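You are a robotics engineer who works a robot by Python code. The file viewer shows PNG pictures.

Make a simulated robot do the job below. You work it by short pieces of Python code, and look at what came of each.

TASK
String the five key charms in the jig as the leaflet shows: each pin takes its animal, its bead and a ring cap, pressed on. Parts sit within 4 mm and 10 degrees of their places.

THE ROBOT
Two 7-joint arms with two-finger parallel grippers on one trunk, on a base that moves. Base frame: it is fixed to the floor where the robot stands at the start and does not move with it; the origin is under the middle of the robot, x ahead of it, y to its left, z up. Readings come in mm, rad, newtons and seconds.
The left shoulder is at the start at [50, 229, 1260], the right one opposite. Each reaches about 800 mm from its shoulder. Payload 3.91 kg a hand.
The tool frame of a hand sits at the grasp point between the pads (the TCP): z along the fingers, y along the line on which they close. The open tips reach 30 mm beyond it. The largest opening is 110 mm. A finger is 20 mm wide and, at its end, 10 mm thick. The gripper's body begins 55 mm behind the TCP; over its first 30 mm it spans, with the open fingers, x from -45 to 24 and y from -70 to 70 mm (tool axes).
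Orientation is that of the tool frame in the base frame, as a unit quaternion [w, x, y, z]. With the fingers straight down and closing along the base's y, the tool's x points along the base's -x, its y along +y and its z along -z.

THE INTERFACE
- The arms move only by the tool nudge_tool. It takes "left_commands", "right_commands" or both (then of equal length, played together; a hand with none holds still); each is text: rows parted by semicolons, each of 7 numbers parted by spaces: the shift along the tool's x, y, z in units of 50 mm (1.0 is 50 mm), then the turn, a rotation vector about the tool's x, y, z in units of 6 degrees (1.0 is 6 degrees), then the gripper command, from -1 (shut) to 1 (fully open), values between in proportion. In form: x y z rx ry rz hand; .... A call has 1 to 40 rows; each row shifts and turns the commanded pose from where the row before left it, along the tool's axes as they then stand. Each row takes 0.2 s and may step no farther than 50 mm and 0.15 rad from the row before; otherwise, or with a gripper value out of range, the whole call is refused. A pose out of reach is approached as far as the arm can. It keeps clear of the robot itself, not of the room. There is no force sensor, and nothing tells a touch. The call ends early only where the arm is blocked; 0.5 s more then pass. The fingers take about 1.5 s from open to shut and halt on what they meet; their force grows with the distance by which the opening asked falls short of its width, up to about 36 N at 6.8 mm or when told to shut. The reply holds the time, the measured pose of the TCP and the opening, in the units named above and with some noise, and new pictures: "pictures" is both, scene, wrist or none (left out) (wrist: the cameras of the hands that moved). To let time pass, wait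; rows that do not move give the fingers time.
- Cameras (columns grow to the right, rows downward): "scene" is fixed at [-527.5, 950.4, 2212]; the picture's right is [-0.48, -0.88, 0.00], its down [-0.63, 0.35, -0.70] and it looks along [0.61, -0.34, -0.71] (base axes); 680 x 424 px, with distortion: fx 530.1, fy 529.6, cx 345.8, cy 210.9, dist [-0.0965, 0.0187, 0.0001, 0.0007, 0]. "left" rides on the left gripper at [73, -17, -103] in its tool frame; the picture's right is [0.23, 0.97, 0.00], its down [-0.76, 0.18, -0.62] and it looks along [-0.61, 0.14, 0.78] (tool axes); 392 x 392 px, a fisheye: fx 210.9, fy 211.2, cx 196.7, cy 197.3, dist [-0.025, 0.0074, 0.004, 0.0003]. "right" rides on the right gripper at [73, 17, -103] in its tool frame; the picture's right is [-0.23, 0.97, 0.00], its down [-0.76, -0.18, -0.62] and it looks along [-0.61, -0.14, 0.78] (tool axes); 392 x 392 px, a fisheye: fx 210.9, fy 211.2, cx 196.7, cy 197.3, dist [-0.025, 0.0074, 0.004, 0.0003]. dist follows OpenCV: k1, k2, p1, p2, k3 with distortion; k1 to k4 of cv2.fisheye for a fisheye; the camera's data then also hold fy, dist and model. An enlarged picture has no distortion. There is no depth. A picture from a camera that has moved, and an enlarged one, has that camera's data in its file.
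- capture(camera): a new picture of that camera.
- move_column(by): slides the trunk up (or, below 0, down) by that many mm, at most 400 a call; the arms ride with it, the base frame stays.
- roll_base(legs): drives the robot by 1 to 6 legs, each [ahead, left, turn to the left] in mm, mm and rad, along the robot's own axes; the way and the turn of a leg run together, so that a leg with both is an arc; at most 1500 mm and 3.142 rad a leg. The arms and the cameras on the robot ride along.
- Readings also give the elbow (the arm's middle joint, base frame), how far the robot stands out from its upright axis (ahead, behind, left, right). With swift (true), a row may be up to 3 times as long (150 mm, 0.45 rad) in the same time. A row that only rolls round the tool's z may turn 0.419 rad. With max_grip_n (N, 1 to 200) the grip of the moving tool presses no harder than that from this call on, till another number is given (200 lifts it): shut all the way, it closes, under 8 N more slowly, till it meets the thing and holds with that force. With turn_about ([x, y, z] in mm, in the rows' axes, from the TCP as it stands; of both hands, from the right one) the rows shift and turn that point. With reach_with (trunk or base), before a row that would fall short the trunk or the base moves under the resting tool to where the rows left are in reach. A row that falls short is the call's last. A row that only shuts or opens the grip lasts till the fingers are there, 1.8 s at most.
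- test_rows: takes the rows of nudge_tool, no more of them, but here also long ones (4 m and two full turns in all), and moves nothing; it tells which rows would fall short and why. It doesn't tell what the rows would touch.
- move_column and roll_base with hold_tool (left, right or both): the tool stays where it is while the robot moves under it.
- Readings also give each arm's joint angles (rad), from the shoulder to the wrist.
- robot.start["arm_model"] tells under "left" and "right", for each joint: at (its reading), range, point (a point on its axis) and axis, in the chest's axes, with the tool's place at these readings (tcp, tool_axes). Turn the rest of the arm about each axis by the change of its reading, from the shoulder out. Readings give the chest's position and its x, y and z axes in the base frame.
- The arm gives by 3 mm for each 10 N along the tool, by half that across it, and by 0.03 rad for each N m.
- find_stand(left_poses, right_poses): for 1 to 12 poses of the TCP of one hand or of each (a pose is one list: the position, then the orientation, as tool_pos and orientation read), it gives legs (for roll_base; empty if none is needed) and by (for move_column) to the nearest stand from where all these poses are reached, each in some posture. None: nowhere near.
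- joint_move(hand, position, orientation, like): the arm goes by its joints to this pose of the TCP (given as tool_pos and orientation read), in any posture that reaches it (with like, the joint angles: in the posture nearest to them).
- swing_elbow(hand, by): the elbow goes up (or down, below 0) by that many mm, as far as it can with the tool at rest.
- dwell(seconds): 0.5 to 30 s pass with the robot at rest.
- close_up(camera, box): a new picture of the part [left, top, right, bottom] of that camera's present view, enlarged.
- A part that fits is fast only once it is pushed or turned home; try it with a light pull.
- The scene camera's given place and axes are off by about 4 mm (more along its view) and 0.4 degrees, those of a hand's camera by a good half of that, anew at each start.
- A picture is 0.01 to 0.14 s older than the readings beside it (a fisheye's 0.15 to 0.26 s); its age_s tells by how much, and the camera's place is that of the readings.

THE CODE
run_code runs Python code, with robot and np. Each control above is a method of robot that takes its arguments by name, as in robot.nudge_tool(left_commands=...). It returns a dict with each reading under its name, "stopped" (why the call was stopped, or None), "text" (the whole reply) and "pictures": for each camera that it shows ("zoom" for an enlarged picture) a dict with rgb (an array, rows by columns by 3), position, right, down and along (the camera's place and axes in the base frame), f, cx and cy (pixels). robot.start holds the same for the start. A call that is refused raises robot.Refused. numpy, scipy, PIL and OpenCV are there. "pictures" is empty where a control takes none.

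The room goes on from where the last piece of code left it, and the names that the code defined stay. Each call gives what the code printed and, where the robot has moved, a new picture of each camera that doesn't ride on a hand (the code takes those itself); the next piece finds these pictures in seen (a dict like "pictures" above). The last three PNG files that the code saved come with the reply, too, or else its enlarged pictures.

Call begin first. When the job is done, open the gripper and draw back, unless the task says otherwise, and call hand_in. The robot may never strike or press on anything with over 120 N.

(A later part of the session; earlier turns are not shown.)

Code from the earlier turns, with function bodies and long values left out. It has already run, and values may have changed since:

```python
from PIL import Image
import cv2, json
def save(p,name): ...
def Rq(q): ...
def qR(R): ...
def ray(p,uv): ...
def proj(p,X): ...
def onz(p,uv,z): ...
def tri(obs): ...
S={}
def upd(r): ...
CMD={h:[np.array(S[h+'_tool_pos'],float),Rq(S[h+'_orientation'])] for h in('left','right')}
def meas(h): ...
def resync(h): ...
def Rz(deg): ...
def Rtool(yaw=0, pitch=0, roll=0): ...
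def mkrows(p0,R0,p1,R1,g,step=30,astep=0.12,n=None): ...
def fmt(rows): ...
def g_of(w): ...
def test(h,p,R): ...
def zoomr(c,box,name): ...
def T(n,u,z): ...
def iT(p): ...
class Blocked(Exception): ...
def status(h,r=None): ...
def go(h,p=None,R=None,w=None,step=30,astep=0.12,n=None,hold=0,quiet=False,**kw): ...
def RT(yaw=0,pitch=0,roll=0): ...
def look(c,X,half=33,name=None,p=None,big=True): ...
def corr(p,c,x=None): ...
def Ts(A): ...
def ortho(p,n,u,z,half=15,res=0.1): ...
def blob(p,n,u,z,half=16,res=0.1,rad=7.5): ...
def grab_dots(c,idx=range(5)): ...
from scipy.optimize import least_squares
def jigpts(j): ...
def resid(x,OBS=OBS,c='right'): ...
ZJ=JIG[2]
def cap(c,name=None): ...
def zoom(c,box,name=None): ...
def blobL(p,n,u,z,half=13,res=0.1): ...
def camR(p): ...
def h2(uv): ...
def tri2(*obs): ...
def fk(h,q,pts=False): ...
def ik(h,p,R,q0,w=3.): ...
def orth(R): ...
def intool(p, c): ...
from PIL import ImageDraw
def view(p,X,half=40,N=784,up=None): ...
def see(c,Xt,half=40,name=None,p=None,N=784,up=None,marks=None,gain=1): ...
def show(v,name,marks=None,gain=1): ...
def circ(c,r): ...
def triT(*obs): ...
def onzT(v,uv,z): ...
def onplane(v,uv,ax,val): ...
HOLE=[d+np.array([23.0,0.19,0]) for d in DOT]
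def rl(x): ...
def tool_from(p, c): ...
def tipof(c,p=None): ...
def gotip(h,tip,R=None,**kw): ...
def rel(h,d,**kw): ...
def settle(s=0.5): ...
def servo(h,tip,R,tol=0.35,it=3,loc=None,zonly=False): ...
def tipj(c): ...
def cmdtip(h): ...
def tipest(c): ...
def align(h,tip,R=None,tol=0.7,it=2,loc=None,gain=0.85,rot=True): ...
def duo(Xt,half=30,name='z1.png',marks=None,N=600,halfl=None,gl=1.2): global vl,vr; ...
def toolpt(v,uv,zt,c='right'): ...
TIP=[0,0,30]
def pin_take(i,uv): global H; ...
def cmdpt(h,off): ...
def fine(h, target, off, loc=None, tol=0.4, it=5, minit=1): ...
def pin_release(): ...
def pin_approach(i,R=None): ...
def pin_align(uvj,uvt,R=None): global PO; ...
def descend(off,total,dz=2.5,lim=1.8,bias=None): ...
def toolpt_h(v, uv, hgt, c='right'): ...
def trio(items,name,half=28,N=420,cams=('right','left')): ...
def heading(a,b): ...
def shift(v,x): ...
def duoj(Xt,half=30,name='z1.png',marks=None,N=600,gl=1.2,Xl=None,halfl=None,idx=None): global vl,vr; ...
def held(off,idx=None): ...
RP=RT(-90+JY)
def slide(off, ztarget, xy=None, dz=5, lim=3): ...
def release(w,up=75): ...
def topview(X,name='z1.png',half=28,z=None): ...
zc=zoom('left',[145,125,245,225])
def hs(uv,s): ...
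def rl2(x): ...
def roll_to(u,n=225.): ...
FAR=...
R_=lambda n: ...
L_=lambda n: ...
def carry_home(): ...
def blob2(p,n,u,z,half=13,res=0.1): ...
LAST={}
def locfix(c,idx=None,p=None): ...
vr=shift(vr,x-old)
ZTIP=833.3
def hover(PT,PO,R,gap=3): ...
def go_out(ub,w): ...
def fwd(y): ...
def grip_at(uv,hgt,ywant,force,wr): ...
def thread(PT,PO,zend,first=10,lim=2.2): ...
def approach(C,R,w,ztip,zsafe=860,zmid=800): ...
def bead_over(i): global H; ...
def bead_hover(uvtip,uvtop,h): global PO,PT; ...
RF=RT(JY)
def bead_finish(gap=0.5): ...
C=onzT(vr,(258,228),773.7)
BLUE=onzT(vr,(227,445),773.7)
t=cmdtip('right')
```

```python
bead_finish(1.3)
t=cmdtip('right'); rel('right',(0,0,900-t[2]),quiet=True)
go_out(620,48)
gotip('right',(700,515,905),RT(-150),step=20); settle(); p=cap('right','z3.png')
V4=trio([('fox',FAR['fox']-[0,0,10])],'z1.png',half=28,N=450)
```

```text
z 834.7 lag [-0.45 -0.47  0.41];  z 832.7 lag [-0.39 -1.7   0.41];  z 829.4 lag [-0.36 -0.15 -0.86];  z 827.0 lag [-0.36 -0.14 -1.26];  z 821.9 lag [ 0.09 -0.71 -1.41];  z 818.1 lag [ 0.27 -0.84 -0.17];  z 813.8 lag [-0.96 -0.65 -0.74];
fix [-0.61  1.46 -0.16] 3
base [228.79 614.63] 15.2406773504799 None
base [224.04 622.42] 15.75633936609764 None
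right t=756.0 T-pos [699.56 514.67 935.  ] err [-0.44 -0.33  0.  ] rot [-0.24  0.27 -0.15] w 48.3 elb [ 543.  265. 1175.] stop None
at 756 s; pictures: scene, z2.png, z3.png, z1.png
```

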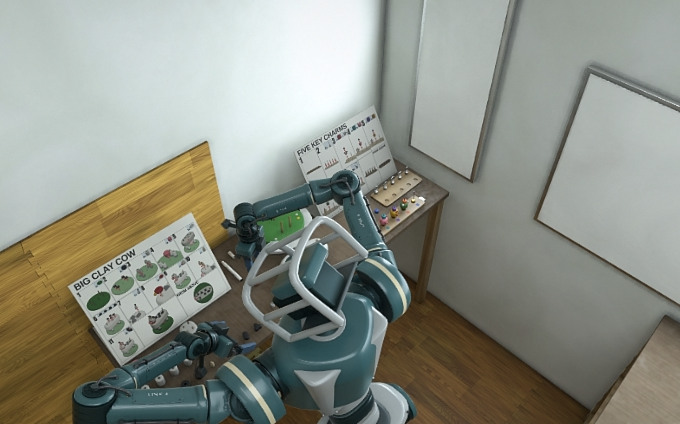

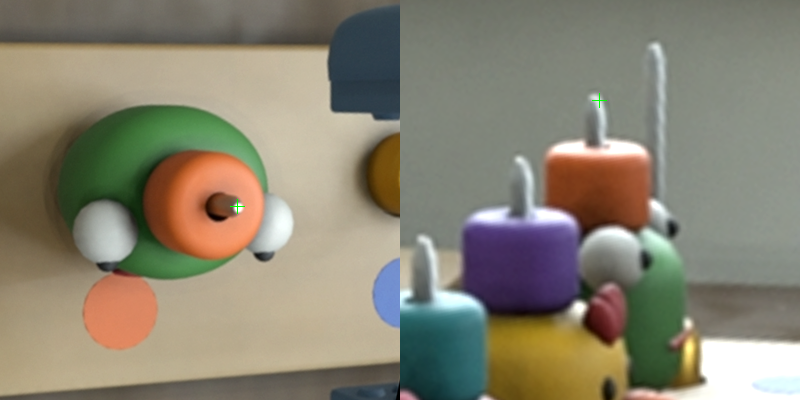

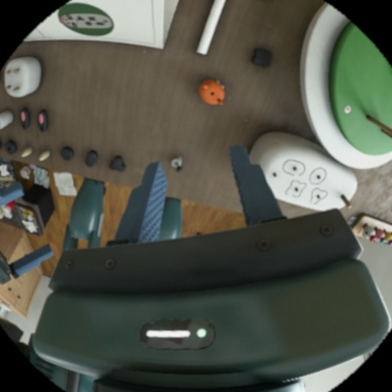

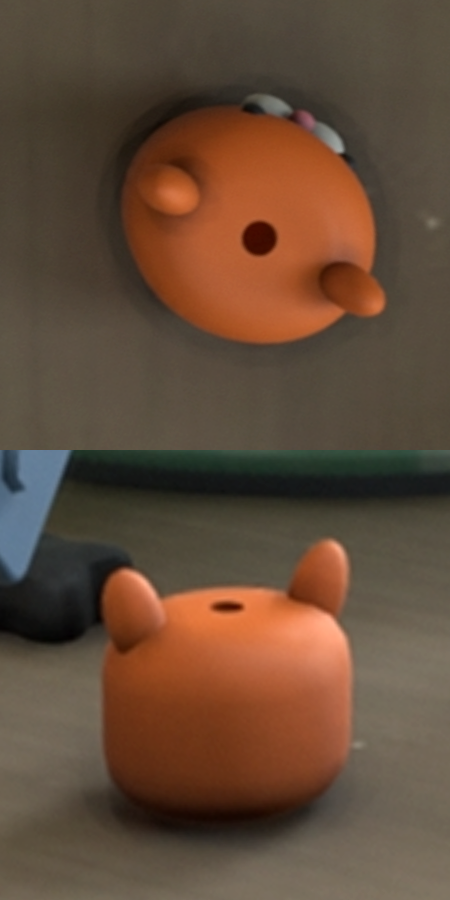

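```python
v=V4[('right','fox')]
CAT=onzT(v,(259,238),787); print(CAT,triT((v,(259,238)),(V4[('left','fox')],(227,156))))
e1=onzT(v,(168,190),790);e2=onzT(v,(353,288),790); yx=heading(e2,e1); print(yx, 'cheeks',heading(onzT(v,(328,138),770),onzT(v,(268,105),770)))
pen=onzT(p,(202,53),765); star=onzT(p,(261,57),765); print('pen',pen,'star',star,'stick',onzT(p,(368,117),790))
R=RT(yx-360)
for nm,X in(('pen',pen),('star',star)): print(nm,R.T@(T(*X)-T(*CAT)))
test('right',T(CAT[0],CAT[1],800),R)
approach(CAT,R,46,765.5,zsafe=880)
duo(CAT-[0,0,10],35,'z1.png',marks=[CAT],N=450); print(S['right_joint angles'])
```

```text
[731.9  505.67 787.  ] (array([732.64, 506.27, 786.72]), [0.98, 0.98])
151.30028985713884 cheeks 150.96003689135114
pen [775.83 531.57 765.  ] star [797.72 461.75 765.  ] stick [803.23 278.14 790.  ]
pen [ 26.09 -43.81  22.  ]
star [78.83  6.92 22.  ]
every row is in reach
align 1 tip [732.19 505.53 800.2 ] err [ 0.29 -0.14  0.2 ] rot [0.15 0.02 0.04] elb [ 562.  290. 1137.]
fine 1 at [732.08 505.76 765.04] err [ 0.18  0.09 -0.46] bias sd [0.09 0.04 0.23] cmd+bias err [ 0.09  0.04 -0.23]
[1.702, 0.38, -2.119, 1.445, -1.363, 1.094, 1.475]
at 766 s; pictures: scene, z1.png
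```

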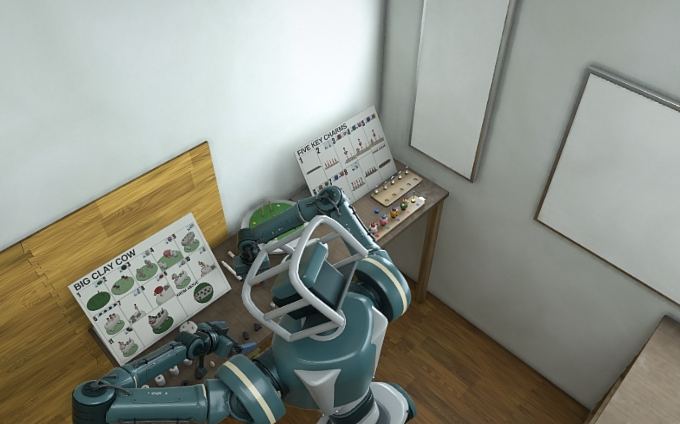

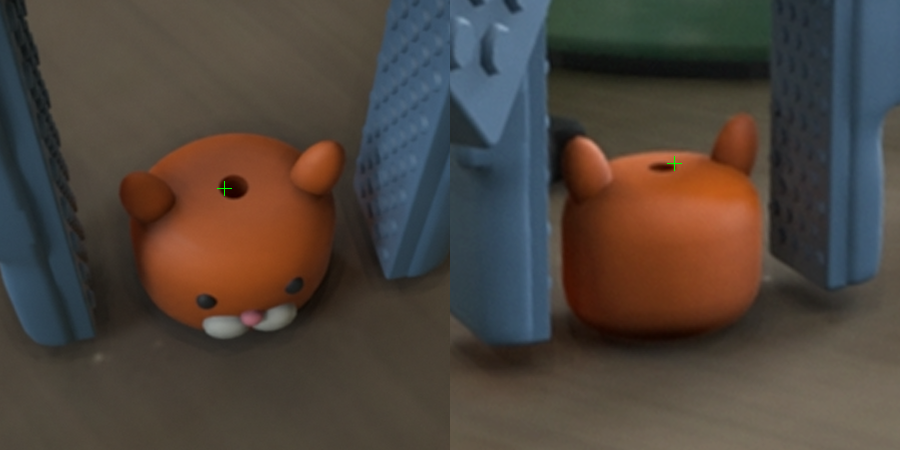

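```python
grip_at((233,187),21.7,0,14,(29,34))
t=cmdtip('right'); rel('right',(0,0,905-t[2]),step=15,quiet=True)
gotip('right',(610,470,905),RT(-90),step=20,quiet=True)
roll_to(238); print(S['right_gripper_width'])
H=HOLE[4]
gotip('right',(H[0],-60,890),RF,step=20,quiet=True); gotip('right',(H[0],H[1],880),RF,step=15); settle()
duoj((H[0],H[1],862),48,marks=[(H[0],H[1],ZTIP)],halfl=48); print(LAST)
```

```text
in tool [ 1.17 -0.01  8.3 ]
w 32.1
w 32.1
base [224.13 240.77] 15.98552248414997 None
32.1
right t=785.6 T-pos [ 606.68 -171.67  910.2 ] err [-0.45  0.11  0.2 ] rot [-0.08 -0.24  0.05] w 32.1 elb [ 332. -294. 1101.] stop None
fix [ 0.6  -1.92 -1.15] 4
{'dots': [(1, 62), (2, 90), (3, 90), (4, 90)]}
at 786 s; pictures: scene, z1.png
```

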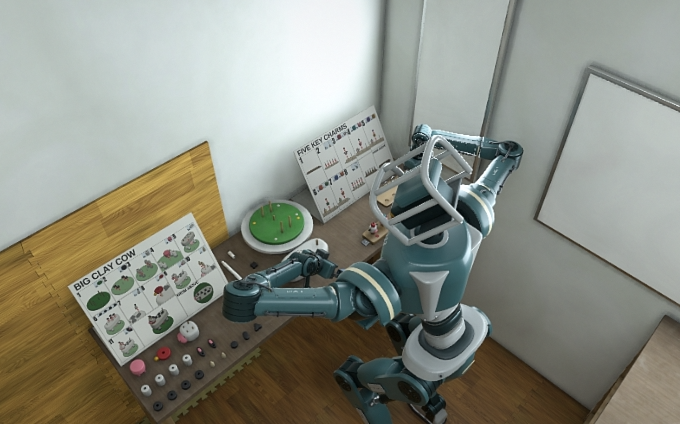

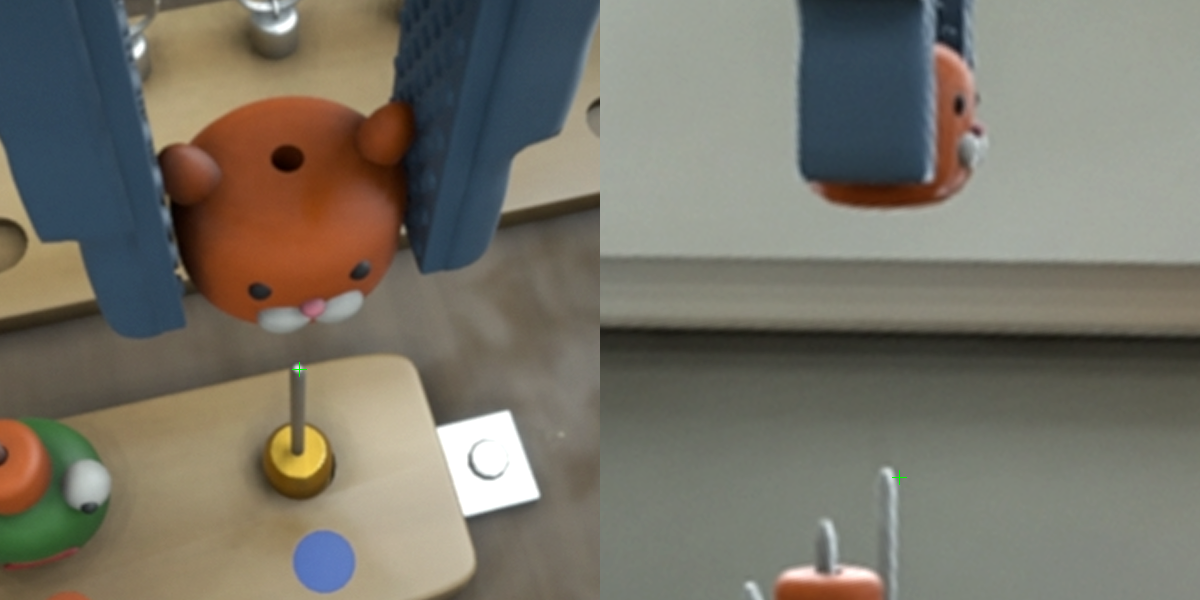

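```python
PT=onzT(vr,(298,369),ZTIP); print(PT,H)
v0=vr
duoj((H[0],H[1],890),24,halfl=24)
```

```text
[ 607.32 -171.54  833.3 ] [ 607.13 -171.78  776.73]
fix [ 0.6  -1.92 -1.13] 4
at 786 s; pictures: z1.png
```

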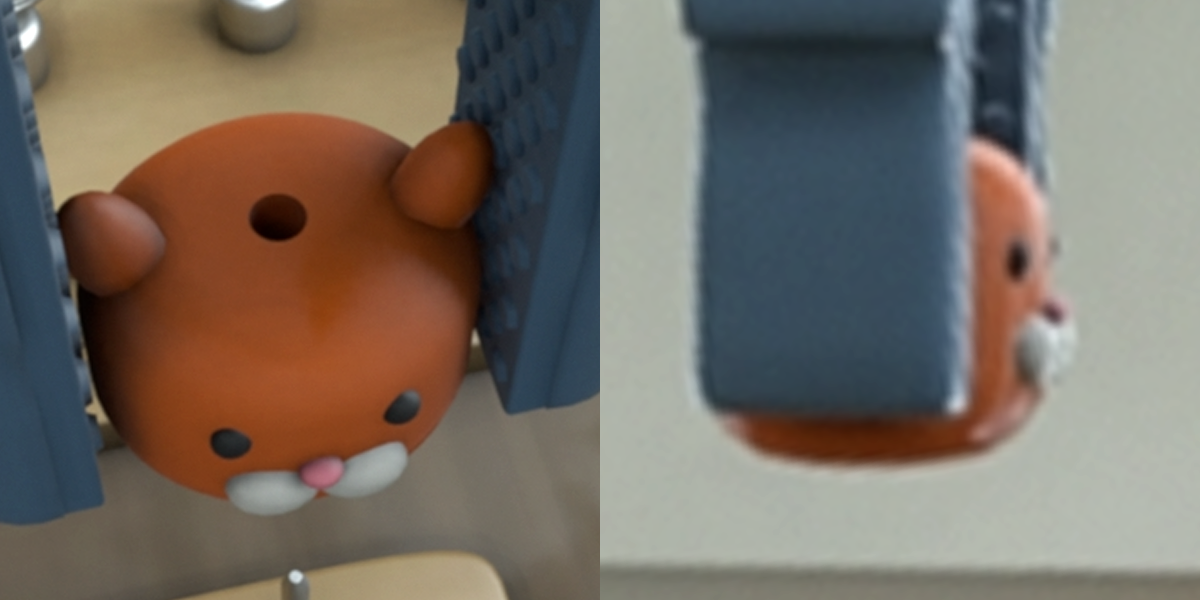

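```python
top=toolpt_h(vr,(278,217),21.6); ea=toolpt_h(vr,(230,443),11.1); eb=toolpt_h(vr,(402,407),11.1); no=toolpt_h(vr,(322,472),7.1)
r1=toolpt_h(vr,(112,243),24.5); r2=toolpt_h(vr,(445,175),24.5)
print(top,ea,eb,(ea+eb)/2,no,r1,r2,np.degrees(np.arctan2(ea[0]-eb[0],ea[1]-eb[1])),np.degrees(np.arctan2(r1[0]-r2[0],r1[1]-r2[1])))
PO=top+[0,0,26.5]
hover(PT,PO,RF)
duoj(PT+[0,0,-10],45,marks=[PT],Xl=PT+[0,0,10],halfl=24)
```

```text
[0.4  0.09 8.4 ] [12.63  6.8  18.89] [12.71 -6.64 18.89] [12.67  0.08 18.89] [14.72  0.12 22.89] [ 1.74 12.62  5.5 ] [  1.6  -12.29   5.5 ] -0.35209374243356356 0.34168463849681235
align 1 tip [ 607.46 -171.38  845.05] err [0.14 0.16 1.75] rot [-0.05 -0.09 -0.03] elb [ 332. -296. 1094.]
fine 4 at [ 607.33 -171.65  837.29] err [ 0.01 -0.11  0.99] bias sd [0.39 0.41 0.52] cmd+bias err [ 0.   -0.02  0.2 ]
{'dots': [(2, 90), (3, 90), (4, 90)]}
fix [ 0.4   0.44 -1.23] 3
at 794 s; pictures: scene, z1.png
```

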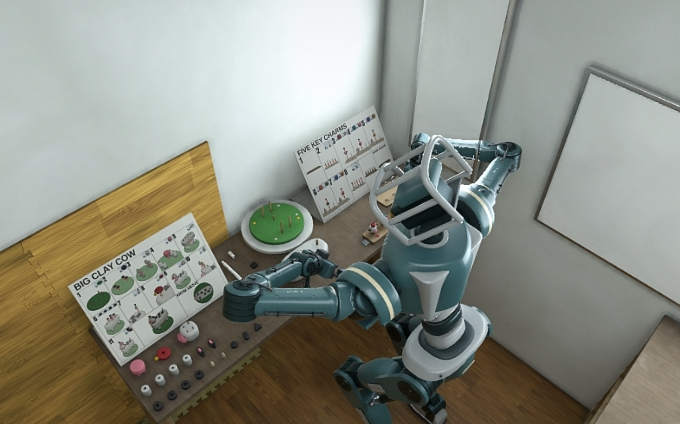

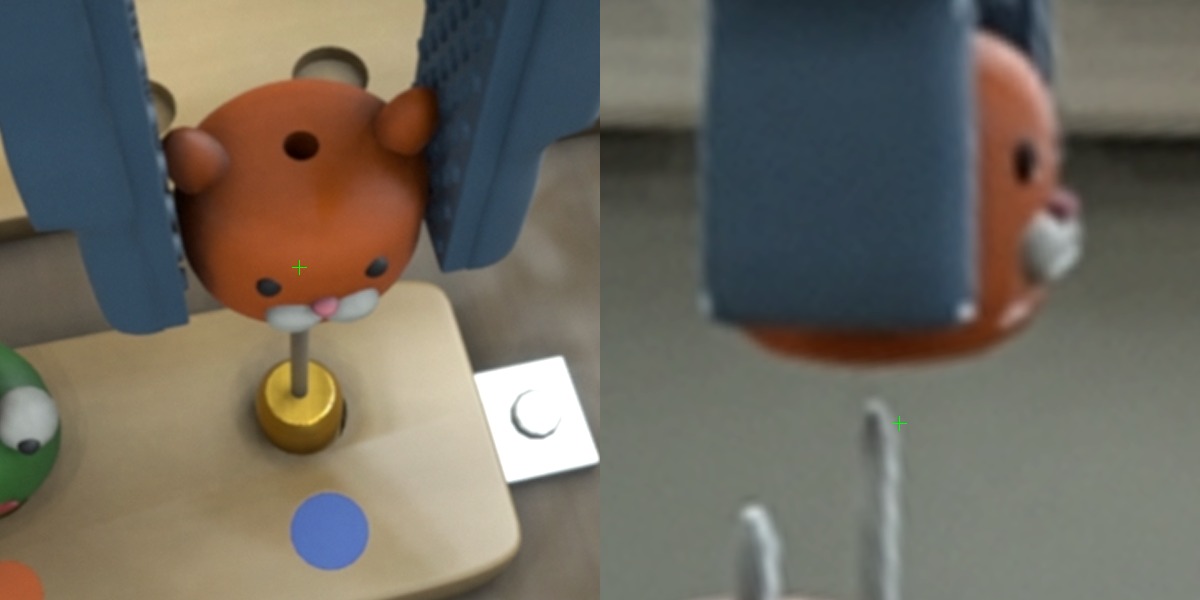

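```python
rel('right',(0.35,0,0),quiet=True); PT=PT+[0.35,0,0]
ok=thread(PT,PO,PT[2]-7)
duoj(PT+[0,0,-10],45,'z2.png',marks=[PT],Xl=PT+[0,0,0],halfl=24,N=450)
```

```text
z 834.5 lag [ 0.01 -0.36  0.19];  z 832.1 lag [ 0.83  0.32 -0.25];  z 830.5 lag [ 0.11 -0.38  0.24];  z 829.4 lag [-0.58  0.26  1.11];  z 825.8 lag [-1.11  0.74 -0.48];
fix [ 0.58  0.14 -0.14] 3
at 800 s; pictures: scene, z2.png
```

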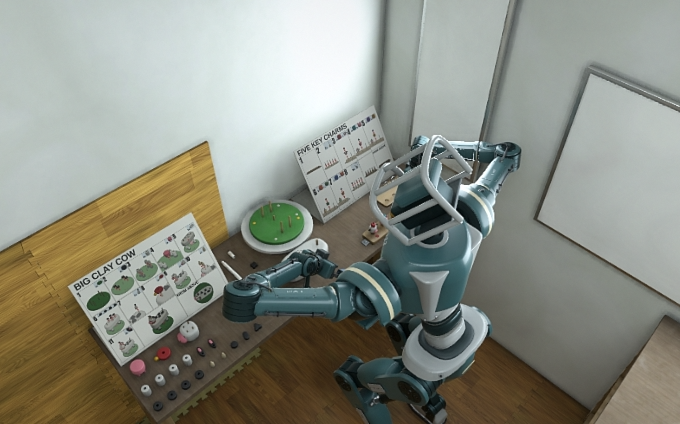

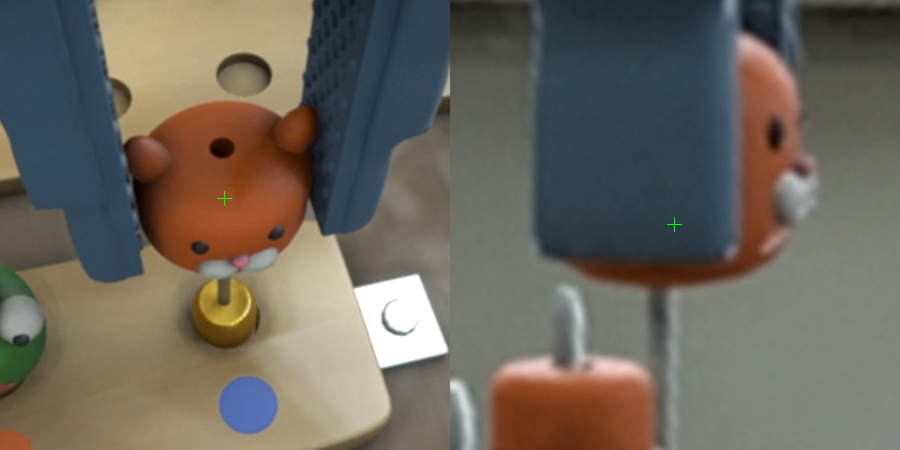

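```python
ok=slide(PO,ZJ+10-0.3)
duoj(H+[0,0,28],35,'z3.png',marks=[PT],N=400)
if ok:
    release(41,95)
    gotip('right',(H[0]+65,H[1]-17,890),RT(0),quiet=True); settle()
    topview(H+[0,0,36],'z2.png')
    gotip('right',(BLUE[0],BLUE[1],880),RT(0),w=28,quiet=True)
    C=np.array([677.7,-39.2,773.7]); approach(C,RT(0),28,764.3,zmid=790)
    duo(C-[0,0,4],22,'z1.png',marks=[C],N=450);
```

```text
at [ 608.19 -171.38  820.99] lag [ 1.63 -0.57  0.18]
  at [ 607.46 -170.59  816.47] lag [0.9  0.21 0.66]
  at [ 608.58 -171.21  811.21] lag [ 2.01 -0.41  0.4 ]
  at [ 607.79 -172.06  805.95] lag [ 1.23 -1.26  0.14]
  at [ 607.5  -171.08  800.82] lag [ 0.93 -0.27  0.01]
  at [ 607.75 -172.44  795.82] lag [ 1.18 -1.63  0.  ]
  at [ 607.12 -170.23  788.87] lag [ 0.56  0.57 -1.94]
  at [ 607.02 -171.86  786.23] lag [ 0.46 -1.05 -0.2 ]
fix [ 0.55  0.2  -0.38] 3
align 1 tip [677.77 -38.71 791.31] err [0.07 0.49 1.31] rot [ 0.18 -0.01 -0.01] elb [ 463. -237. 1083.]
fine 2 at [678.13 -39.34 764.94] err [ 0.43 -0.14  0.64] bias sd [0.81 0.1  0.38] cmd+bias err [ 0.14 -0.05  0.21]
at 827 s; pictures: scene, z3.png, z2.png, z1.png
```

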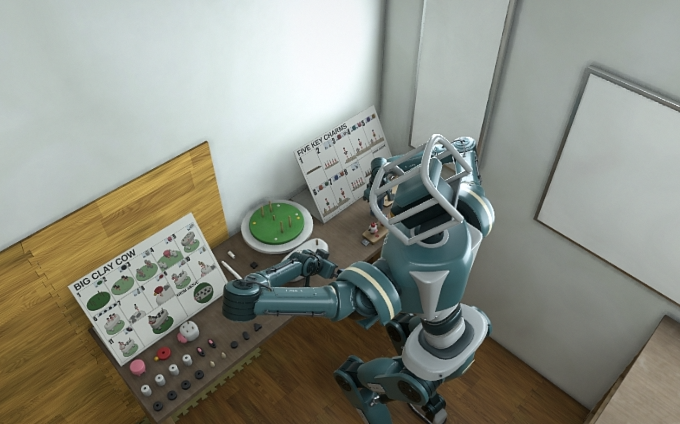

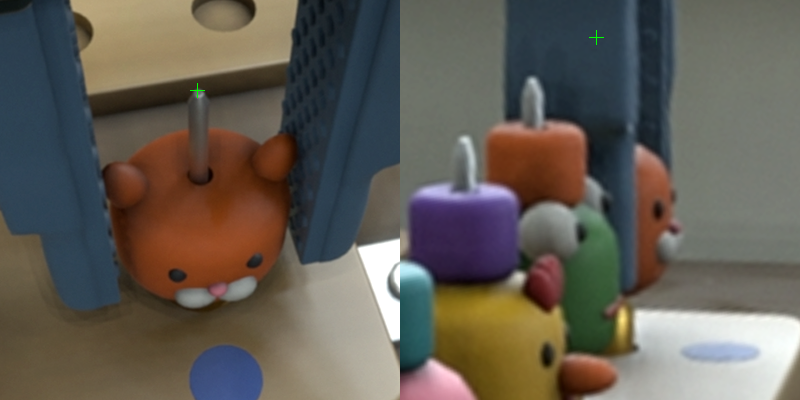

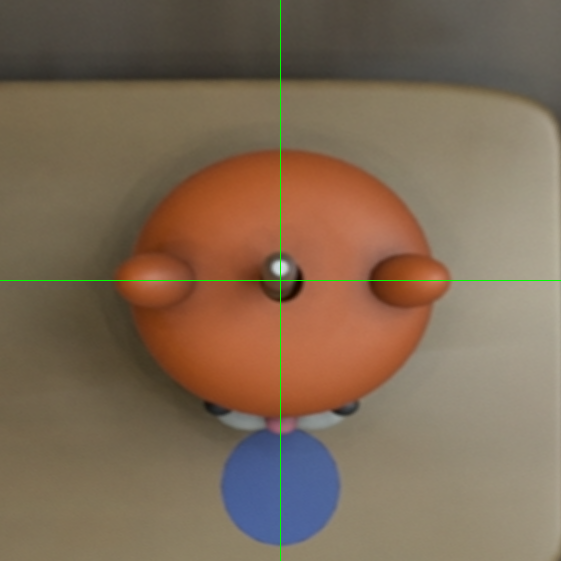

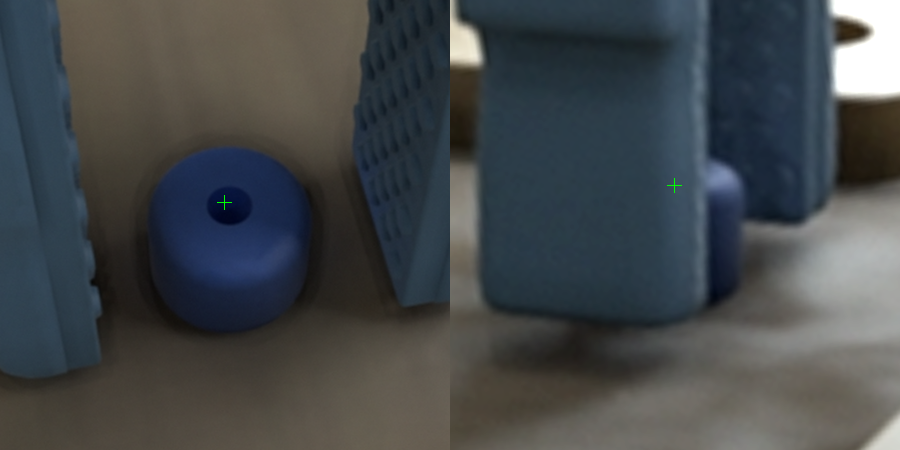

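```python
grip_at((229,205),8.9,0,12,(13,17))
t=cmdtip('right'); rel('right',(0,0,880-t[2]),step=15,quiet=True)
bead_over(4); print(iT(S['right_elbow']))
```

```text
in tool [ 0.32  0.38 21.1 ]
w 15.2
w 15.2
fix [-0.15  0.32 -0.47] 2
{'dots': [(3, 69), (4, 73)]}
[ 333.28 -293.85 1096.8 ]
at 837 s; pictures: scene, z1.png
```

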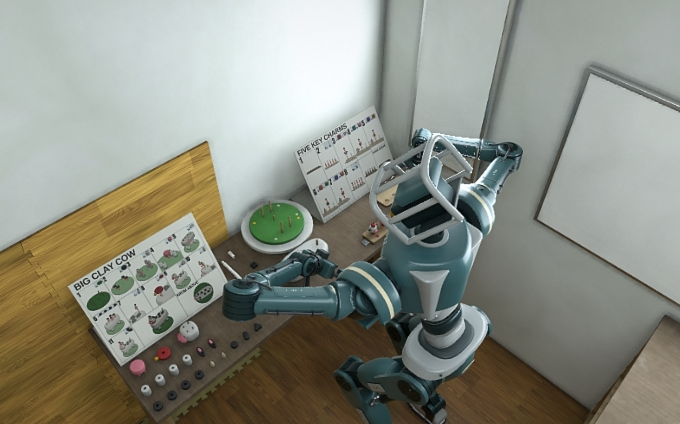

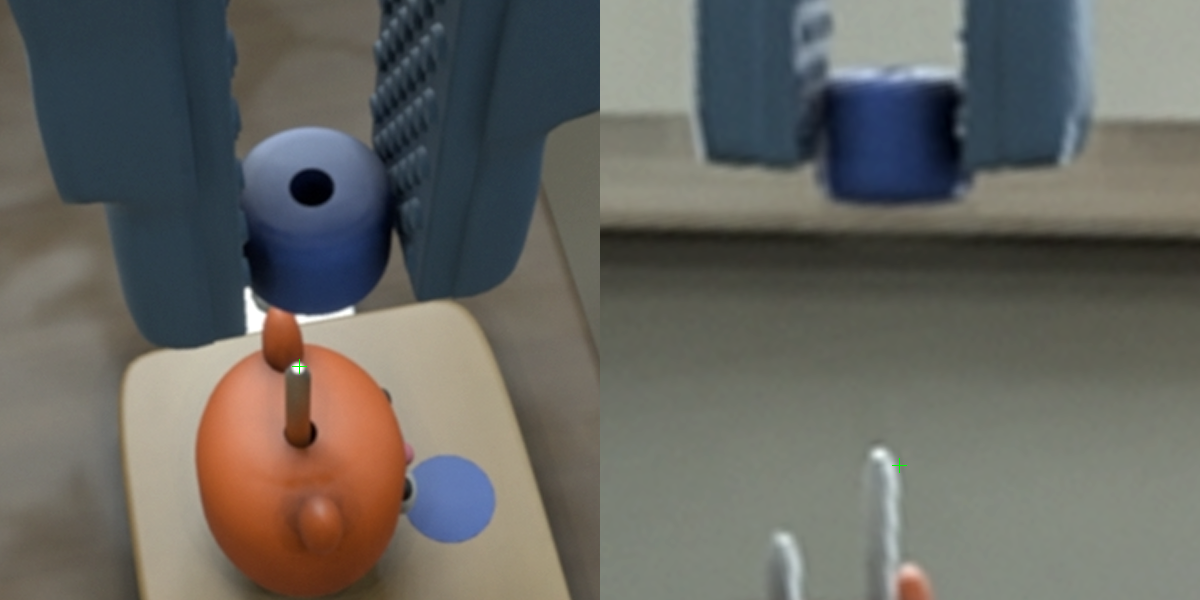

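```python
bead_hover((298,368),(311,187),8.9)
```

```text
tip [ 607.34 -171.58  833.3 ] [ 607.13 -171.78  776.73] top [ 0.24  0.16 21.1 ]
align 1 tip [ 607.74 -171.78  842.7 ] err [ 0.39 -0.19 -0.6 ] rot [ 0.13 -0.24  0.  ] elb [ 332. -293. 1090.]
fine 4 at [ 608.02 -170.71  837.26] err [0.68 0.87 0.96] bias sd [0.66 0.53 0.6 ] cmd+bias err [0.14 0.17 0.19]
{'dots': [(3, 63), (4, 71)]}
fix [ 0.75 -0.09 -0.48] 2
at 845 s; pictures: scene, z1.png
```

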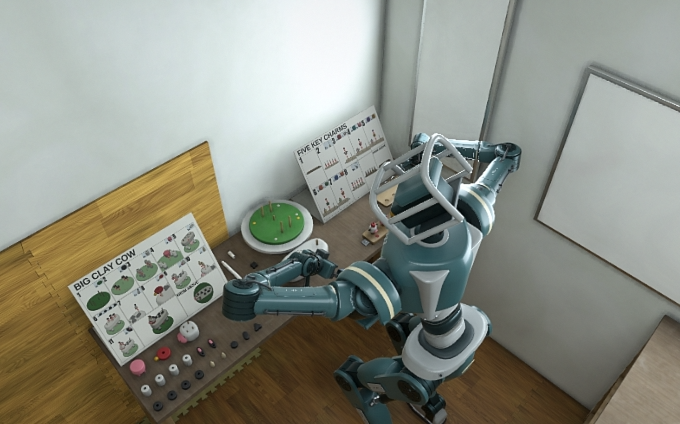

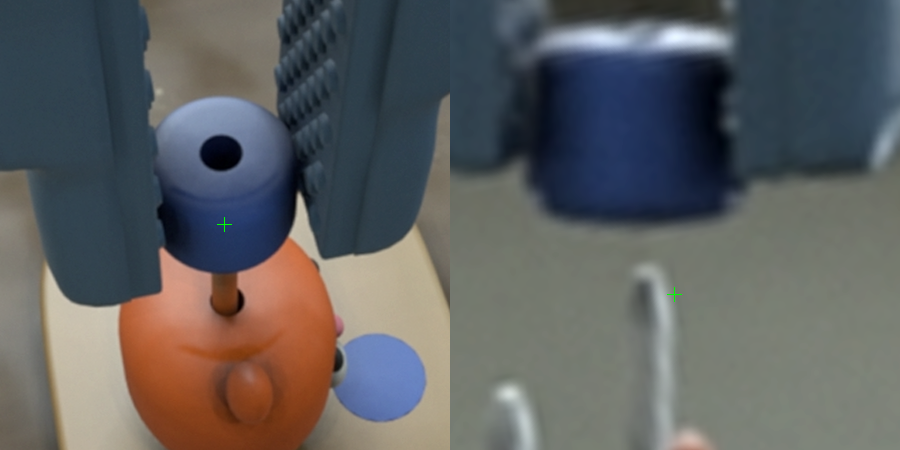

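```python
bead_finish(1.0)
gotip('right',(700,-120,885),RP,step=20,quiet=True)
gotip('right',(728,-150,870),RP,w=28,step=15); settle(); p=cap('right','z3.png')
CAP=[np.array([745.5,-108.3,783.])]+[np.array([736.8+0.55*i,-108.8-44.2*i,783.]) for i in range(1,5)]
V5=trio([('c1',CAP[0]+[0,0,10]),('c2',CAP[1]+[0,0,10]),('c3',CAP[2]+[0,0,10])],'z1.png',half=26,N=420)
```

```text
z 836.4 lag [0.58 0.83 2.14];  z 833.3 lag [-0.45 -0.22  0.95];  z 830.7 lag [-0.9   0.25  0.37];  z 828.6 lag [-0.57  0.53  0.35];  z 823.9 lag [0.37 0.58 0.64];  z 818.8 lag [0.52 0.42 0.54];  z 813.9 lag [ 0.27  0.21 -0.3 ];
fix [-0.23  0.08  0.35] 3
right t=860.3 T-pos [ 730.29 -149.49  900.5 ] err [2.29 0.51 0.5 ] rot [0.23 0.11 0.14] w 28.1 elb [ 446. -249. 1089.] stop None
at 861 s; pictures: scene, z2.png, z3.png, z1.png
```

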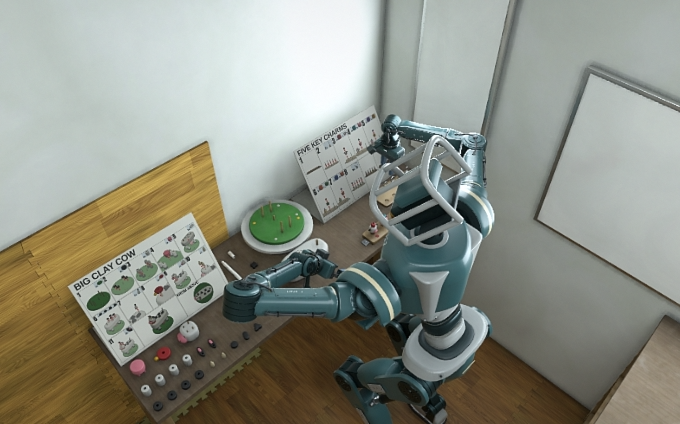

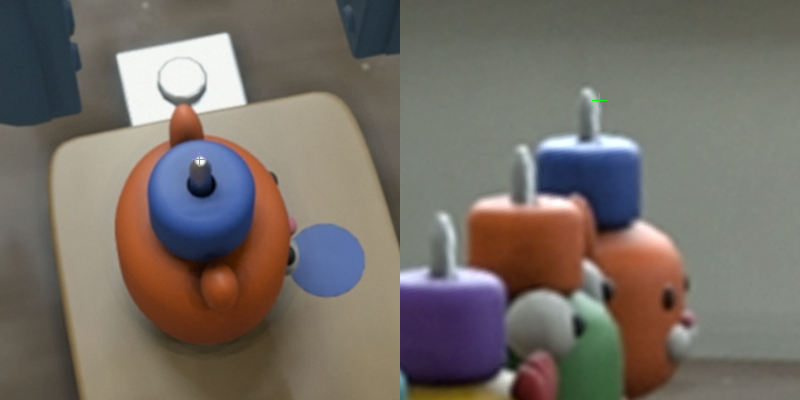

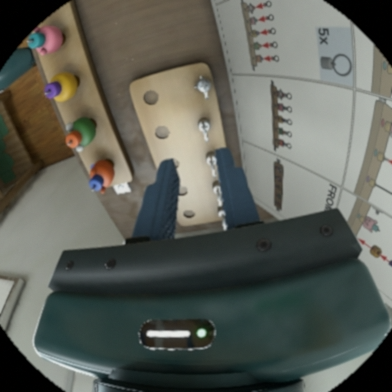

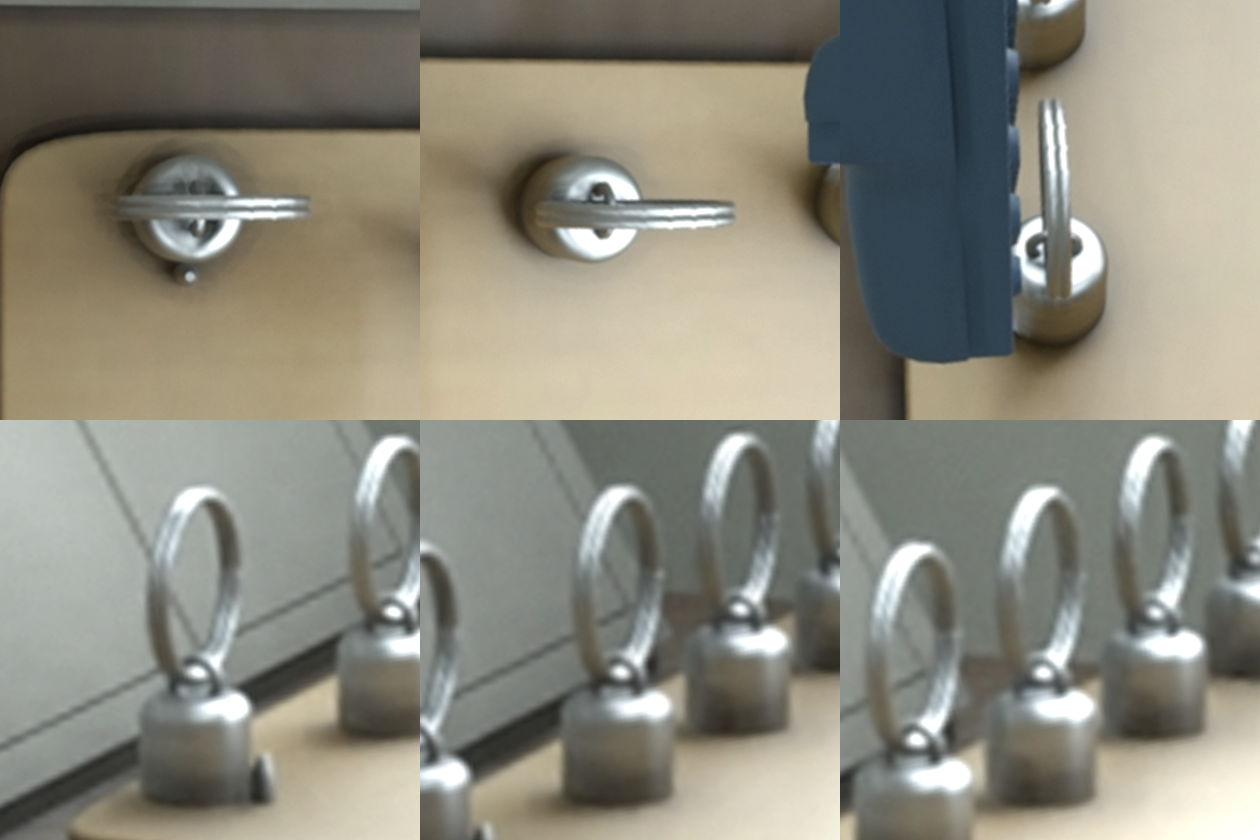

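```python
va=see('right',(805,-110,820),60,N=600); vb=see('left',(805,-130,830),75,N=600)
im=Image.new('RGB',(1200,600)); im.paste(show(va,None),(0,0)); im.paste(show(vb,None),(600,0)); im.save('z1.png')
for nm,a,b in [('c1',(190,207),(196,700-420)),('c2',(596-420,210),(620-420,695-420))]:
    print(nm,onzT(V5[('right',nm)],a,783),triT((V5[('right',nm)],a),(V5[('left',nm)],b)))
v=V5[('right','c1')]; print('ring1',heading(onzT(v,(117,207),798),onzT(v,(311,206),798)),'peg',onzT(v,(189,276),775.5))
v=V5[('right','c2')]; print('ring2',heading(onzT(v,(537-420,212),798),onzT(v,(736-420,212),798)))
```

```text
c1 [ 745.92 -107.29  783.  ] (array([ 746.28, -106.93,  784.29]), [0.42, 0.42])
c2 [ 737.04 -152.08  783.  ] (array([ 737.47, -151.16,  785.13]), [0.41, 0.41])
ring1 0.3899577276489886 peg [ 736.76 -108.23  775.5 ]
ring2 -0.5720944586398578
at 861 s; pictures: z1.png
```

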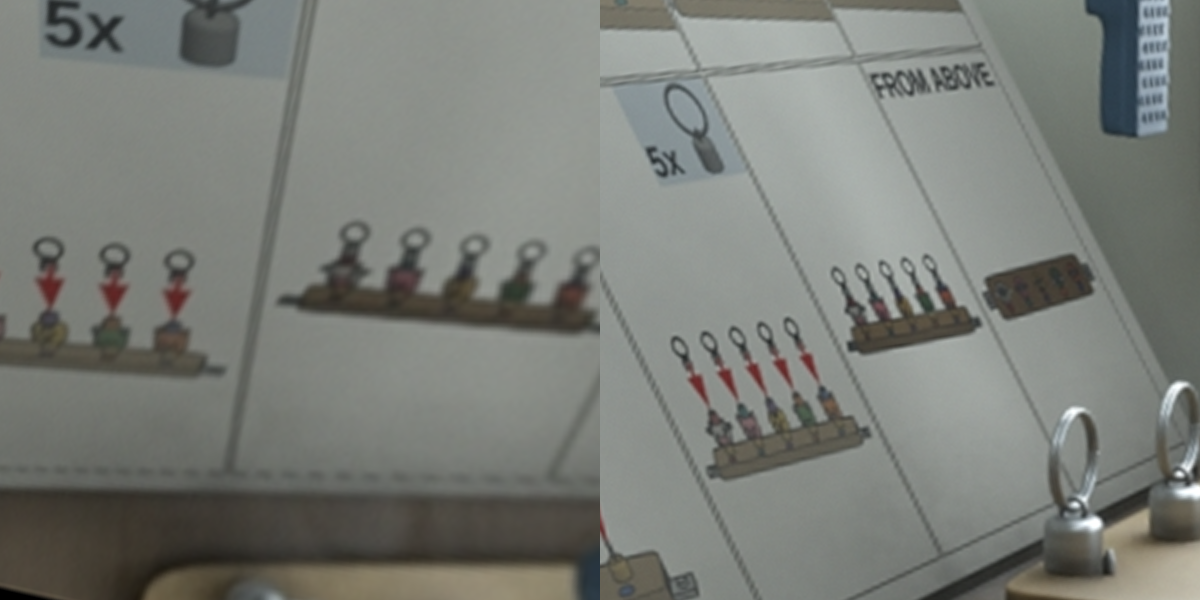

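```python
LP=[]
for a,b in [((210,42),(709-600,155)),((179,263),(792-600,326)),((48,250),(738-600,336)),((355,234),(838-600,275)),((532,253),(908-600,266)),((231,470),(941-600,553)),((288,76),(748-600,172))]:
    X,e=triT((va,a),(vb,b)); print(X,e); LP.append(X)
LP=np.array(LP); A=np.c_[np.ones(len(LP)),LP[:,2]-760]; co=np.linalg.lstsq(A,LP[:,0],rcond=None)[0]; print(co,LP[:,0]-A@co)
for z in (857,862,880,900): print(z,co@[1,z-760])
print('right edge',onplane(vb,(1000-600,50),0,co@[1,130]))
```

```text
[832.25 -86.18 867.83] [1.15, 1.15]
[808.97 -84.85 828.63] [1.09, 1.09]
[809.52 -60.83 829.39] [1.01, 1.01]
[ 814.09 -117.02  836.81] [1.18, 1.18]
[ 813.27 -153.02  835.24] [1.07, 1.07]
[ 778.33 -101.97  773.86] [0.85, 0.85]
[829.98 -99.78 863.02] [0.73, 0.73]
[769.9    0.58] [ 0.11 -0.54 -0.43 -0.15 -0.06  0.44  0.62]
857 825.8854871067186
862 828.7713774561531
880 839.1605827141171
900 850.7041441118549
right edge [ 844.93 -272.71  885.92]
at 861 s; pictures: none, as the robot has not moved
```

```python
CAP=[np.array([746.0,-107.5,783.])]+[np.array([736.6+0.55*i,-108.0-44.2*i,783.]) for i in range(1,5)]
def cap_approach(i,R=None,ztip=772.7):
    R=RP if R is None else R
    C=CAP[i]; t=cmdtip('right')
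    if t[2]<885 and np.hypot(*(t[:2]-C[:2]))>30: rel('right',(0,0,885-t[2]),quiet=True)
    gotip('right',(C[0],C[1],max(cmdtip('right')[2],860)),R,w=26,step=20,quiet=True)
    gotip('right',(C[0],C[1],820),R,step=10,quiet=True); align('right',(C[0],C[1],820),R,it=1)
    rel('right',(0,0,-30),step=6,quiet=True); align('right',(C[0],C[1],790),R,it=1)
    rel('right',(0,0,ztip-790),step=4,quiet=True); fine('right',(C[0],C[1],ztip),TIP,loc=tipest,tol=0.8,it=2,minit=0)
    duo(C+[0,0,5],28,'z1.png',marks=[C],N=500)
cap_approach(1)
vb=see('left',(800,-150,860),60,'z2.png',N=400)
```

```text
align 1 tip [ 737.63 -151.95  819.71] err [ 0.48  0.25 -0.29] rot [-0.08  0.21  0.11] elb [ 454. -244. 1072.]
align 1 tip [ 736.82 -152.39  789.35] err [-0.33 -0.19 -0.65] rot [-0.1   0.13  0.01] elb [ 457. -244. 1064.]
fine 0 at [ 736.68 -151.73  772.02] err [-0.47  0.47 -0.68] bias sd [0. 0. 0.] cmd+bias err [-0.47  0.47 -0.68]
at 869 s; pictures: scene, z1.png, z2.png
```

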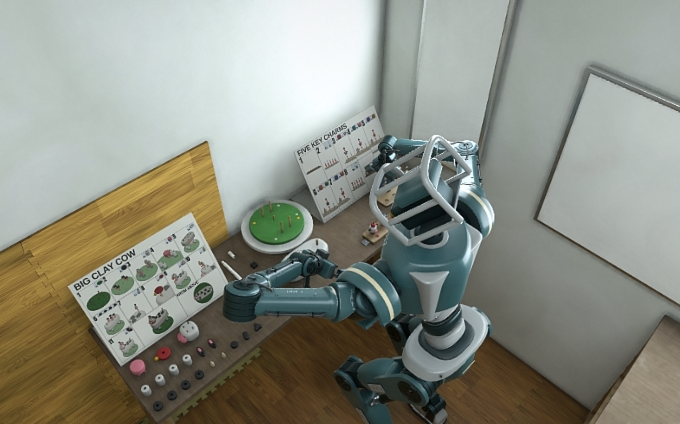

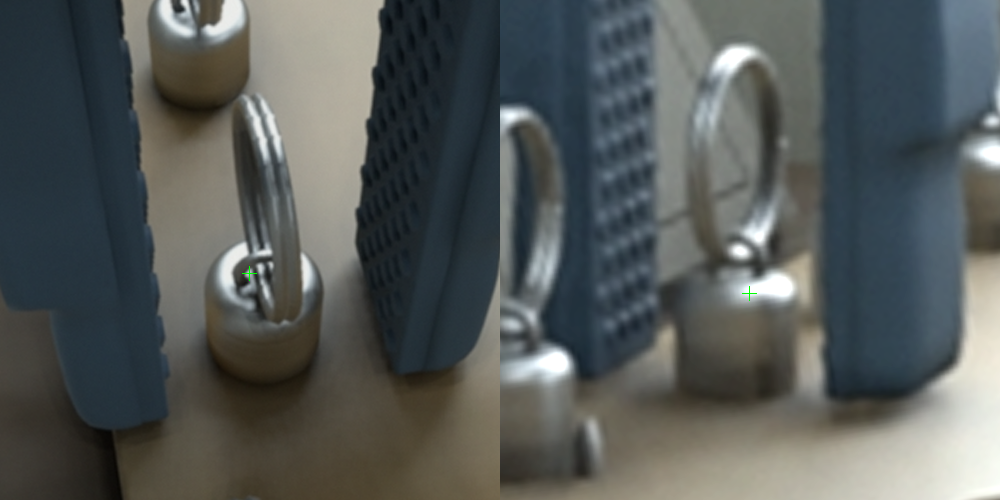

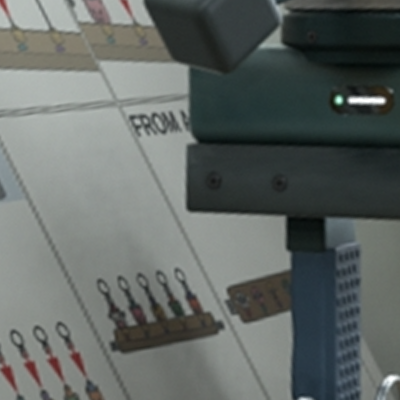

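```python
def cap_take(uv,h,i,R=None):
    global H
    R=RP if R is None else R
    j=toolpt_h(vr,uv,h); print('in tool',j)
    d=np.array([0,j[1]*0.9,0])
    if np.abs(d).max()>0.4: go('right',CMD['right'][0]+CMD['right'][1]@d,quiet=True)
    go('right',w=0,max_grip_n=15,quiet=True); settle(); print('w',S['right_gripper_width'])
    assert 11<S['right_gripper_width']<15
    rel('right',(0,0,10),step=2.5,quiet=True); go('right',w=0,max_grip_n=200,hold=2,quiet=True); settle(); print('w',S['right_gripper_width'])
    t=cmdtip('right'); rel('right',(0,0,830-t[2]),step=10,quiet=True); rel('right',(-30,0,65),step=15,quiet=True)
    H=HOLE[i]
    gotip('right',(H[0],H[1],895),R,step=20,quiet=True); gotip('right',(H[0],H[1],860),R,step=8,quiet=True); settle()
    duoj((H[0],H[1],852),30,marks=[(H[0],H[1],ZTIP)],halfl=30); print(LAST)
cap_take((264,285),11,4)
```

```text
in tool [ 1.18  0.48 19.  ]
w 13.1
w 12.7
fix [-0.24  0.31 -0.08] 2
{'dots': [(3, 68), (4, 74)]}
at 880 s; pictures: scene, z1.png
```

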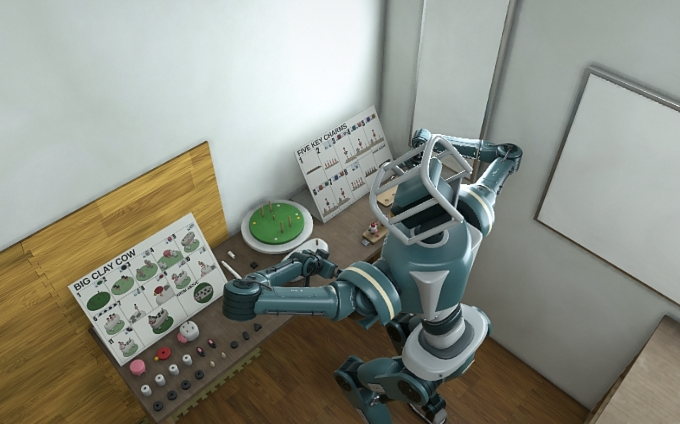

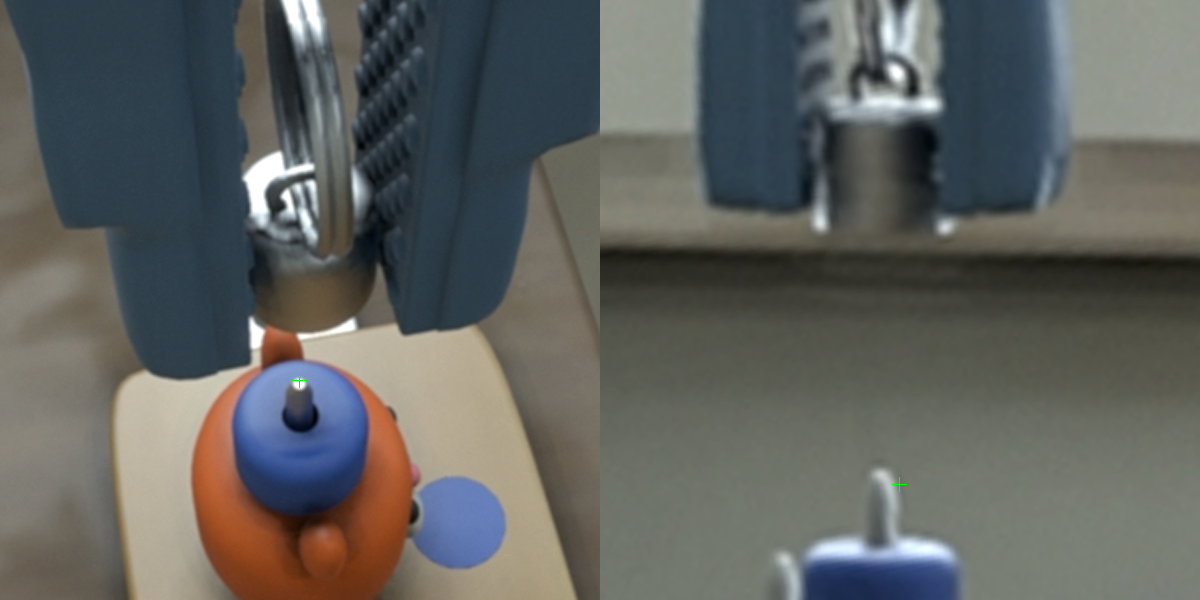

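```python
PT=onzT(vr,(299,383),ZTIP); print(PT,H)
def cap_view(hb,name='z1.png',PO0=None):
    # rectified view of the plane of the cap's underside, in tool axes (x down toward the camera, y left)
    global zc,CV
    p=cap('right'); tp,tR=tool_from(p,'right'); tip=tp+tR@[0,0,30]
    zc=look('right',tip+[0,0,3],33,p=p)
    ex=tR[:,0].copy(); ex[2]=0; ex/=np.linalg.norm(ex); ey=np.cross([0,0,-1.],ex)
    g=np.arange(-240,241)*0.05; A,B=np.meshgrid(g,g,indexing='ij')
    X=tip+[0,0,hb]+A.reshape(-1,1)*ex-B.reshape(-1,1)*ey
    uv=proj(zc,X).reshape(481,481,2).astype(np.float32); im=cv2.remap(zc['rgb'],uv[...,0],uv[...,1],cv2.INTER_CUBIC)
    CV=dict(tp=tp,tR=tR,tip=tip,ex=ex,ey=ey,hb=hb,im=im)
    return im
def cap_fit(pts,r=7.0):
    P=(np.array(pts,float)-240)*0.05
    s=least_squares(lambda c:np.hypot(*(P-c).T)-r,[0,0]); c=s.x
    X=CV['tip']+[0,0,CV['hb']]+c[1]*CV['ex']-c[0]*CV['ey']; print('res',s.fun)
    return CV['tR'].T@(X-CV['tp'])
im=Image.fromarray(cap_view(-3.1)); dr=ImageDraw.Draw(im); dr.ellipse([100,100,380,380],outline=(0,255,0)); im.save('z1.png')
```

```text
[ 607.25 -171.45  833.3 ] [ 607.13 -171.78  776.73]
at 880 s; pictures: z1.png
```

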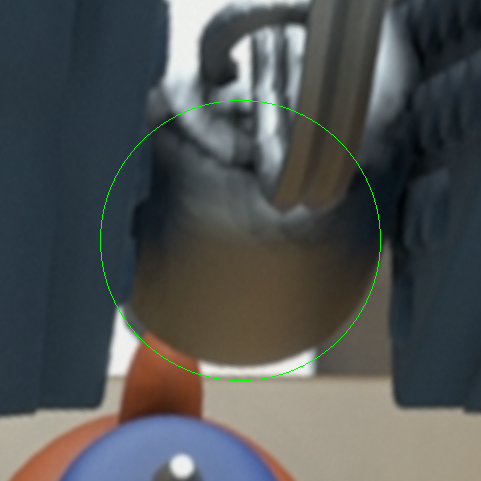

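```python
PO=cap_fit([(243,366),(200,360),(285,359),(315,346),(360,303),(130,308)]); print(PO)
im=Image.fromarray(cap_view(10.1)); dr=ImageDraw.Draw(im); c=240+PO[0]*20; dr.ellipse([100,c-140,380,c+140],outline=(0,255,0)); dr.line([0,c,480,c],fill=(0,255,0)); im.save('z1.png')
```

```text
res [ 0.    0.04 -0.03 -0.    0.   -0.02]
[-0.71 -0.16 33.1 ]
at 880 s; pictures: z1.png
```

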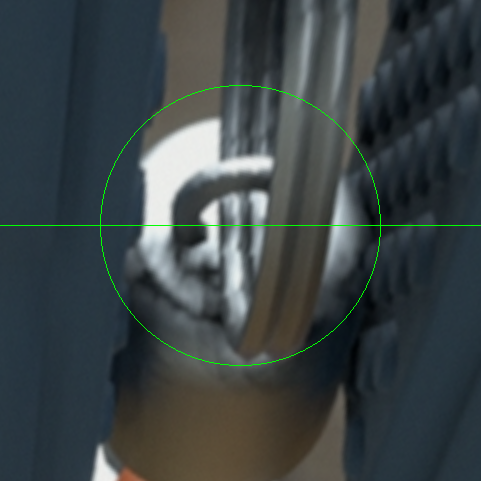

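```python
PO=np.array([-0.5,-0.12,33.1])
hover(PT,PO,RP)
duoj(PT,25,marks=[PT],Xl=PT+[0,0,3],halfl=16,N=450)
```

```text
align 1 tip [ 606.11 -171.95  844.54] err [-1.14 -0.5   1.24] rot [ 0.14 -0.15  0.06] elb [ 333. -293. 1088.]
fine 3 at [ 606.9  -171.23  836.4 ] err [-0.35  0.22  0.1 ] bias sd [0.19 0.35 0.66] cmd+bias err [-0.09  0.05  0.03]
{'dots': [(3, 66), (4, 73)]}
fix [-0.22  0.42 -0.07] 2
at 887 s; pictures: scene, z1.png
```

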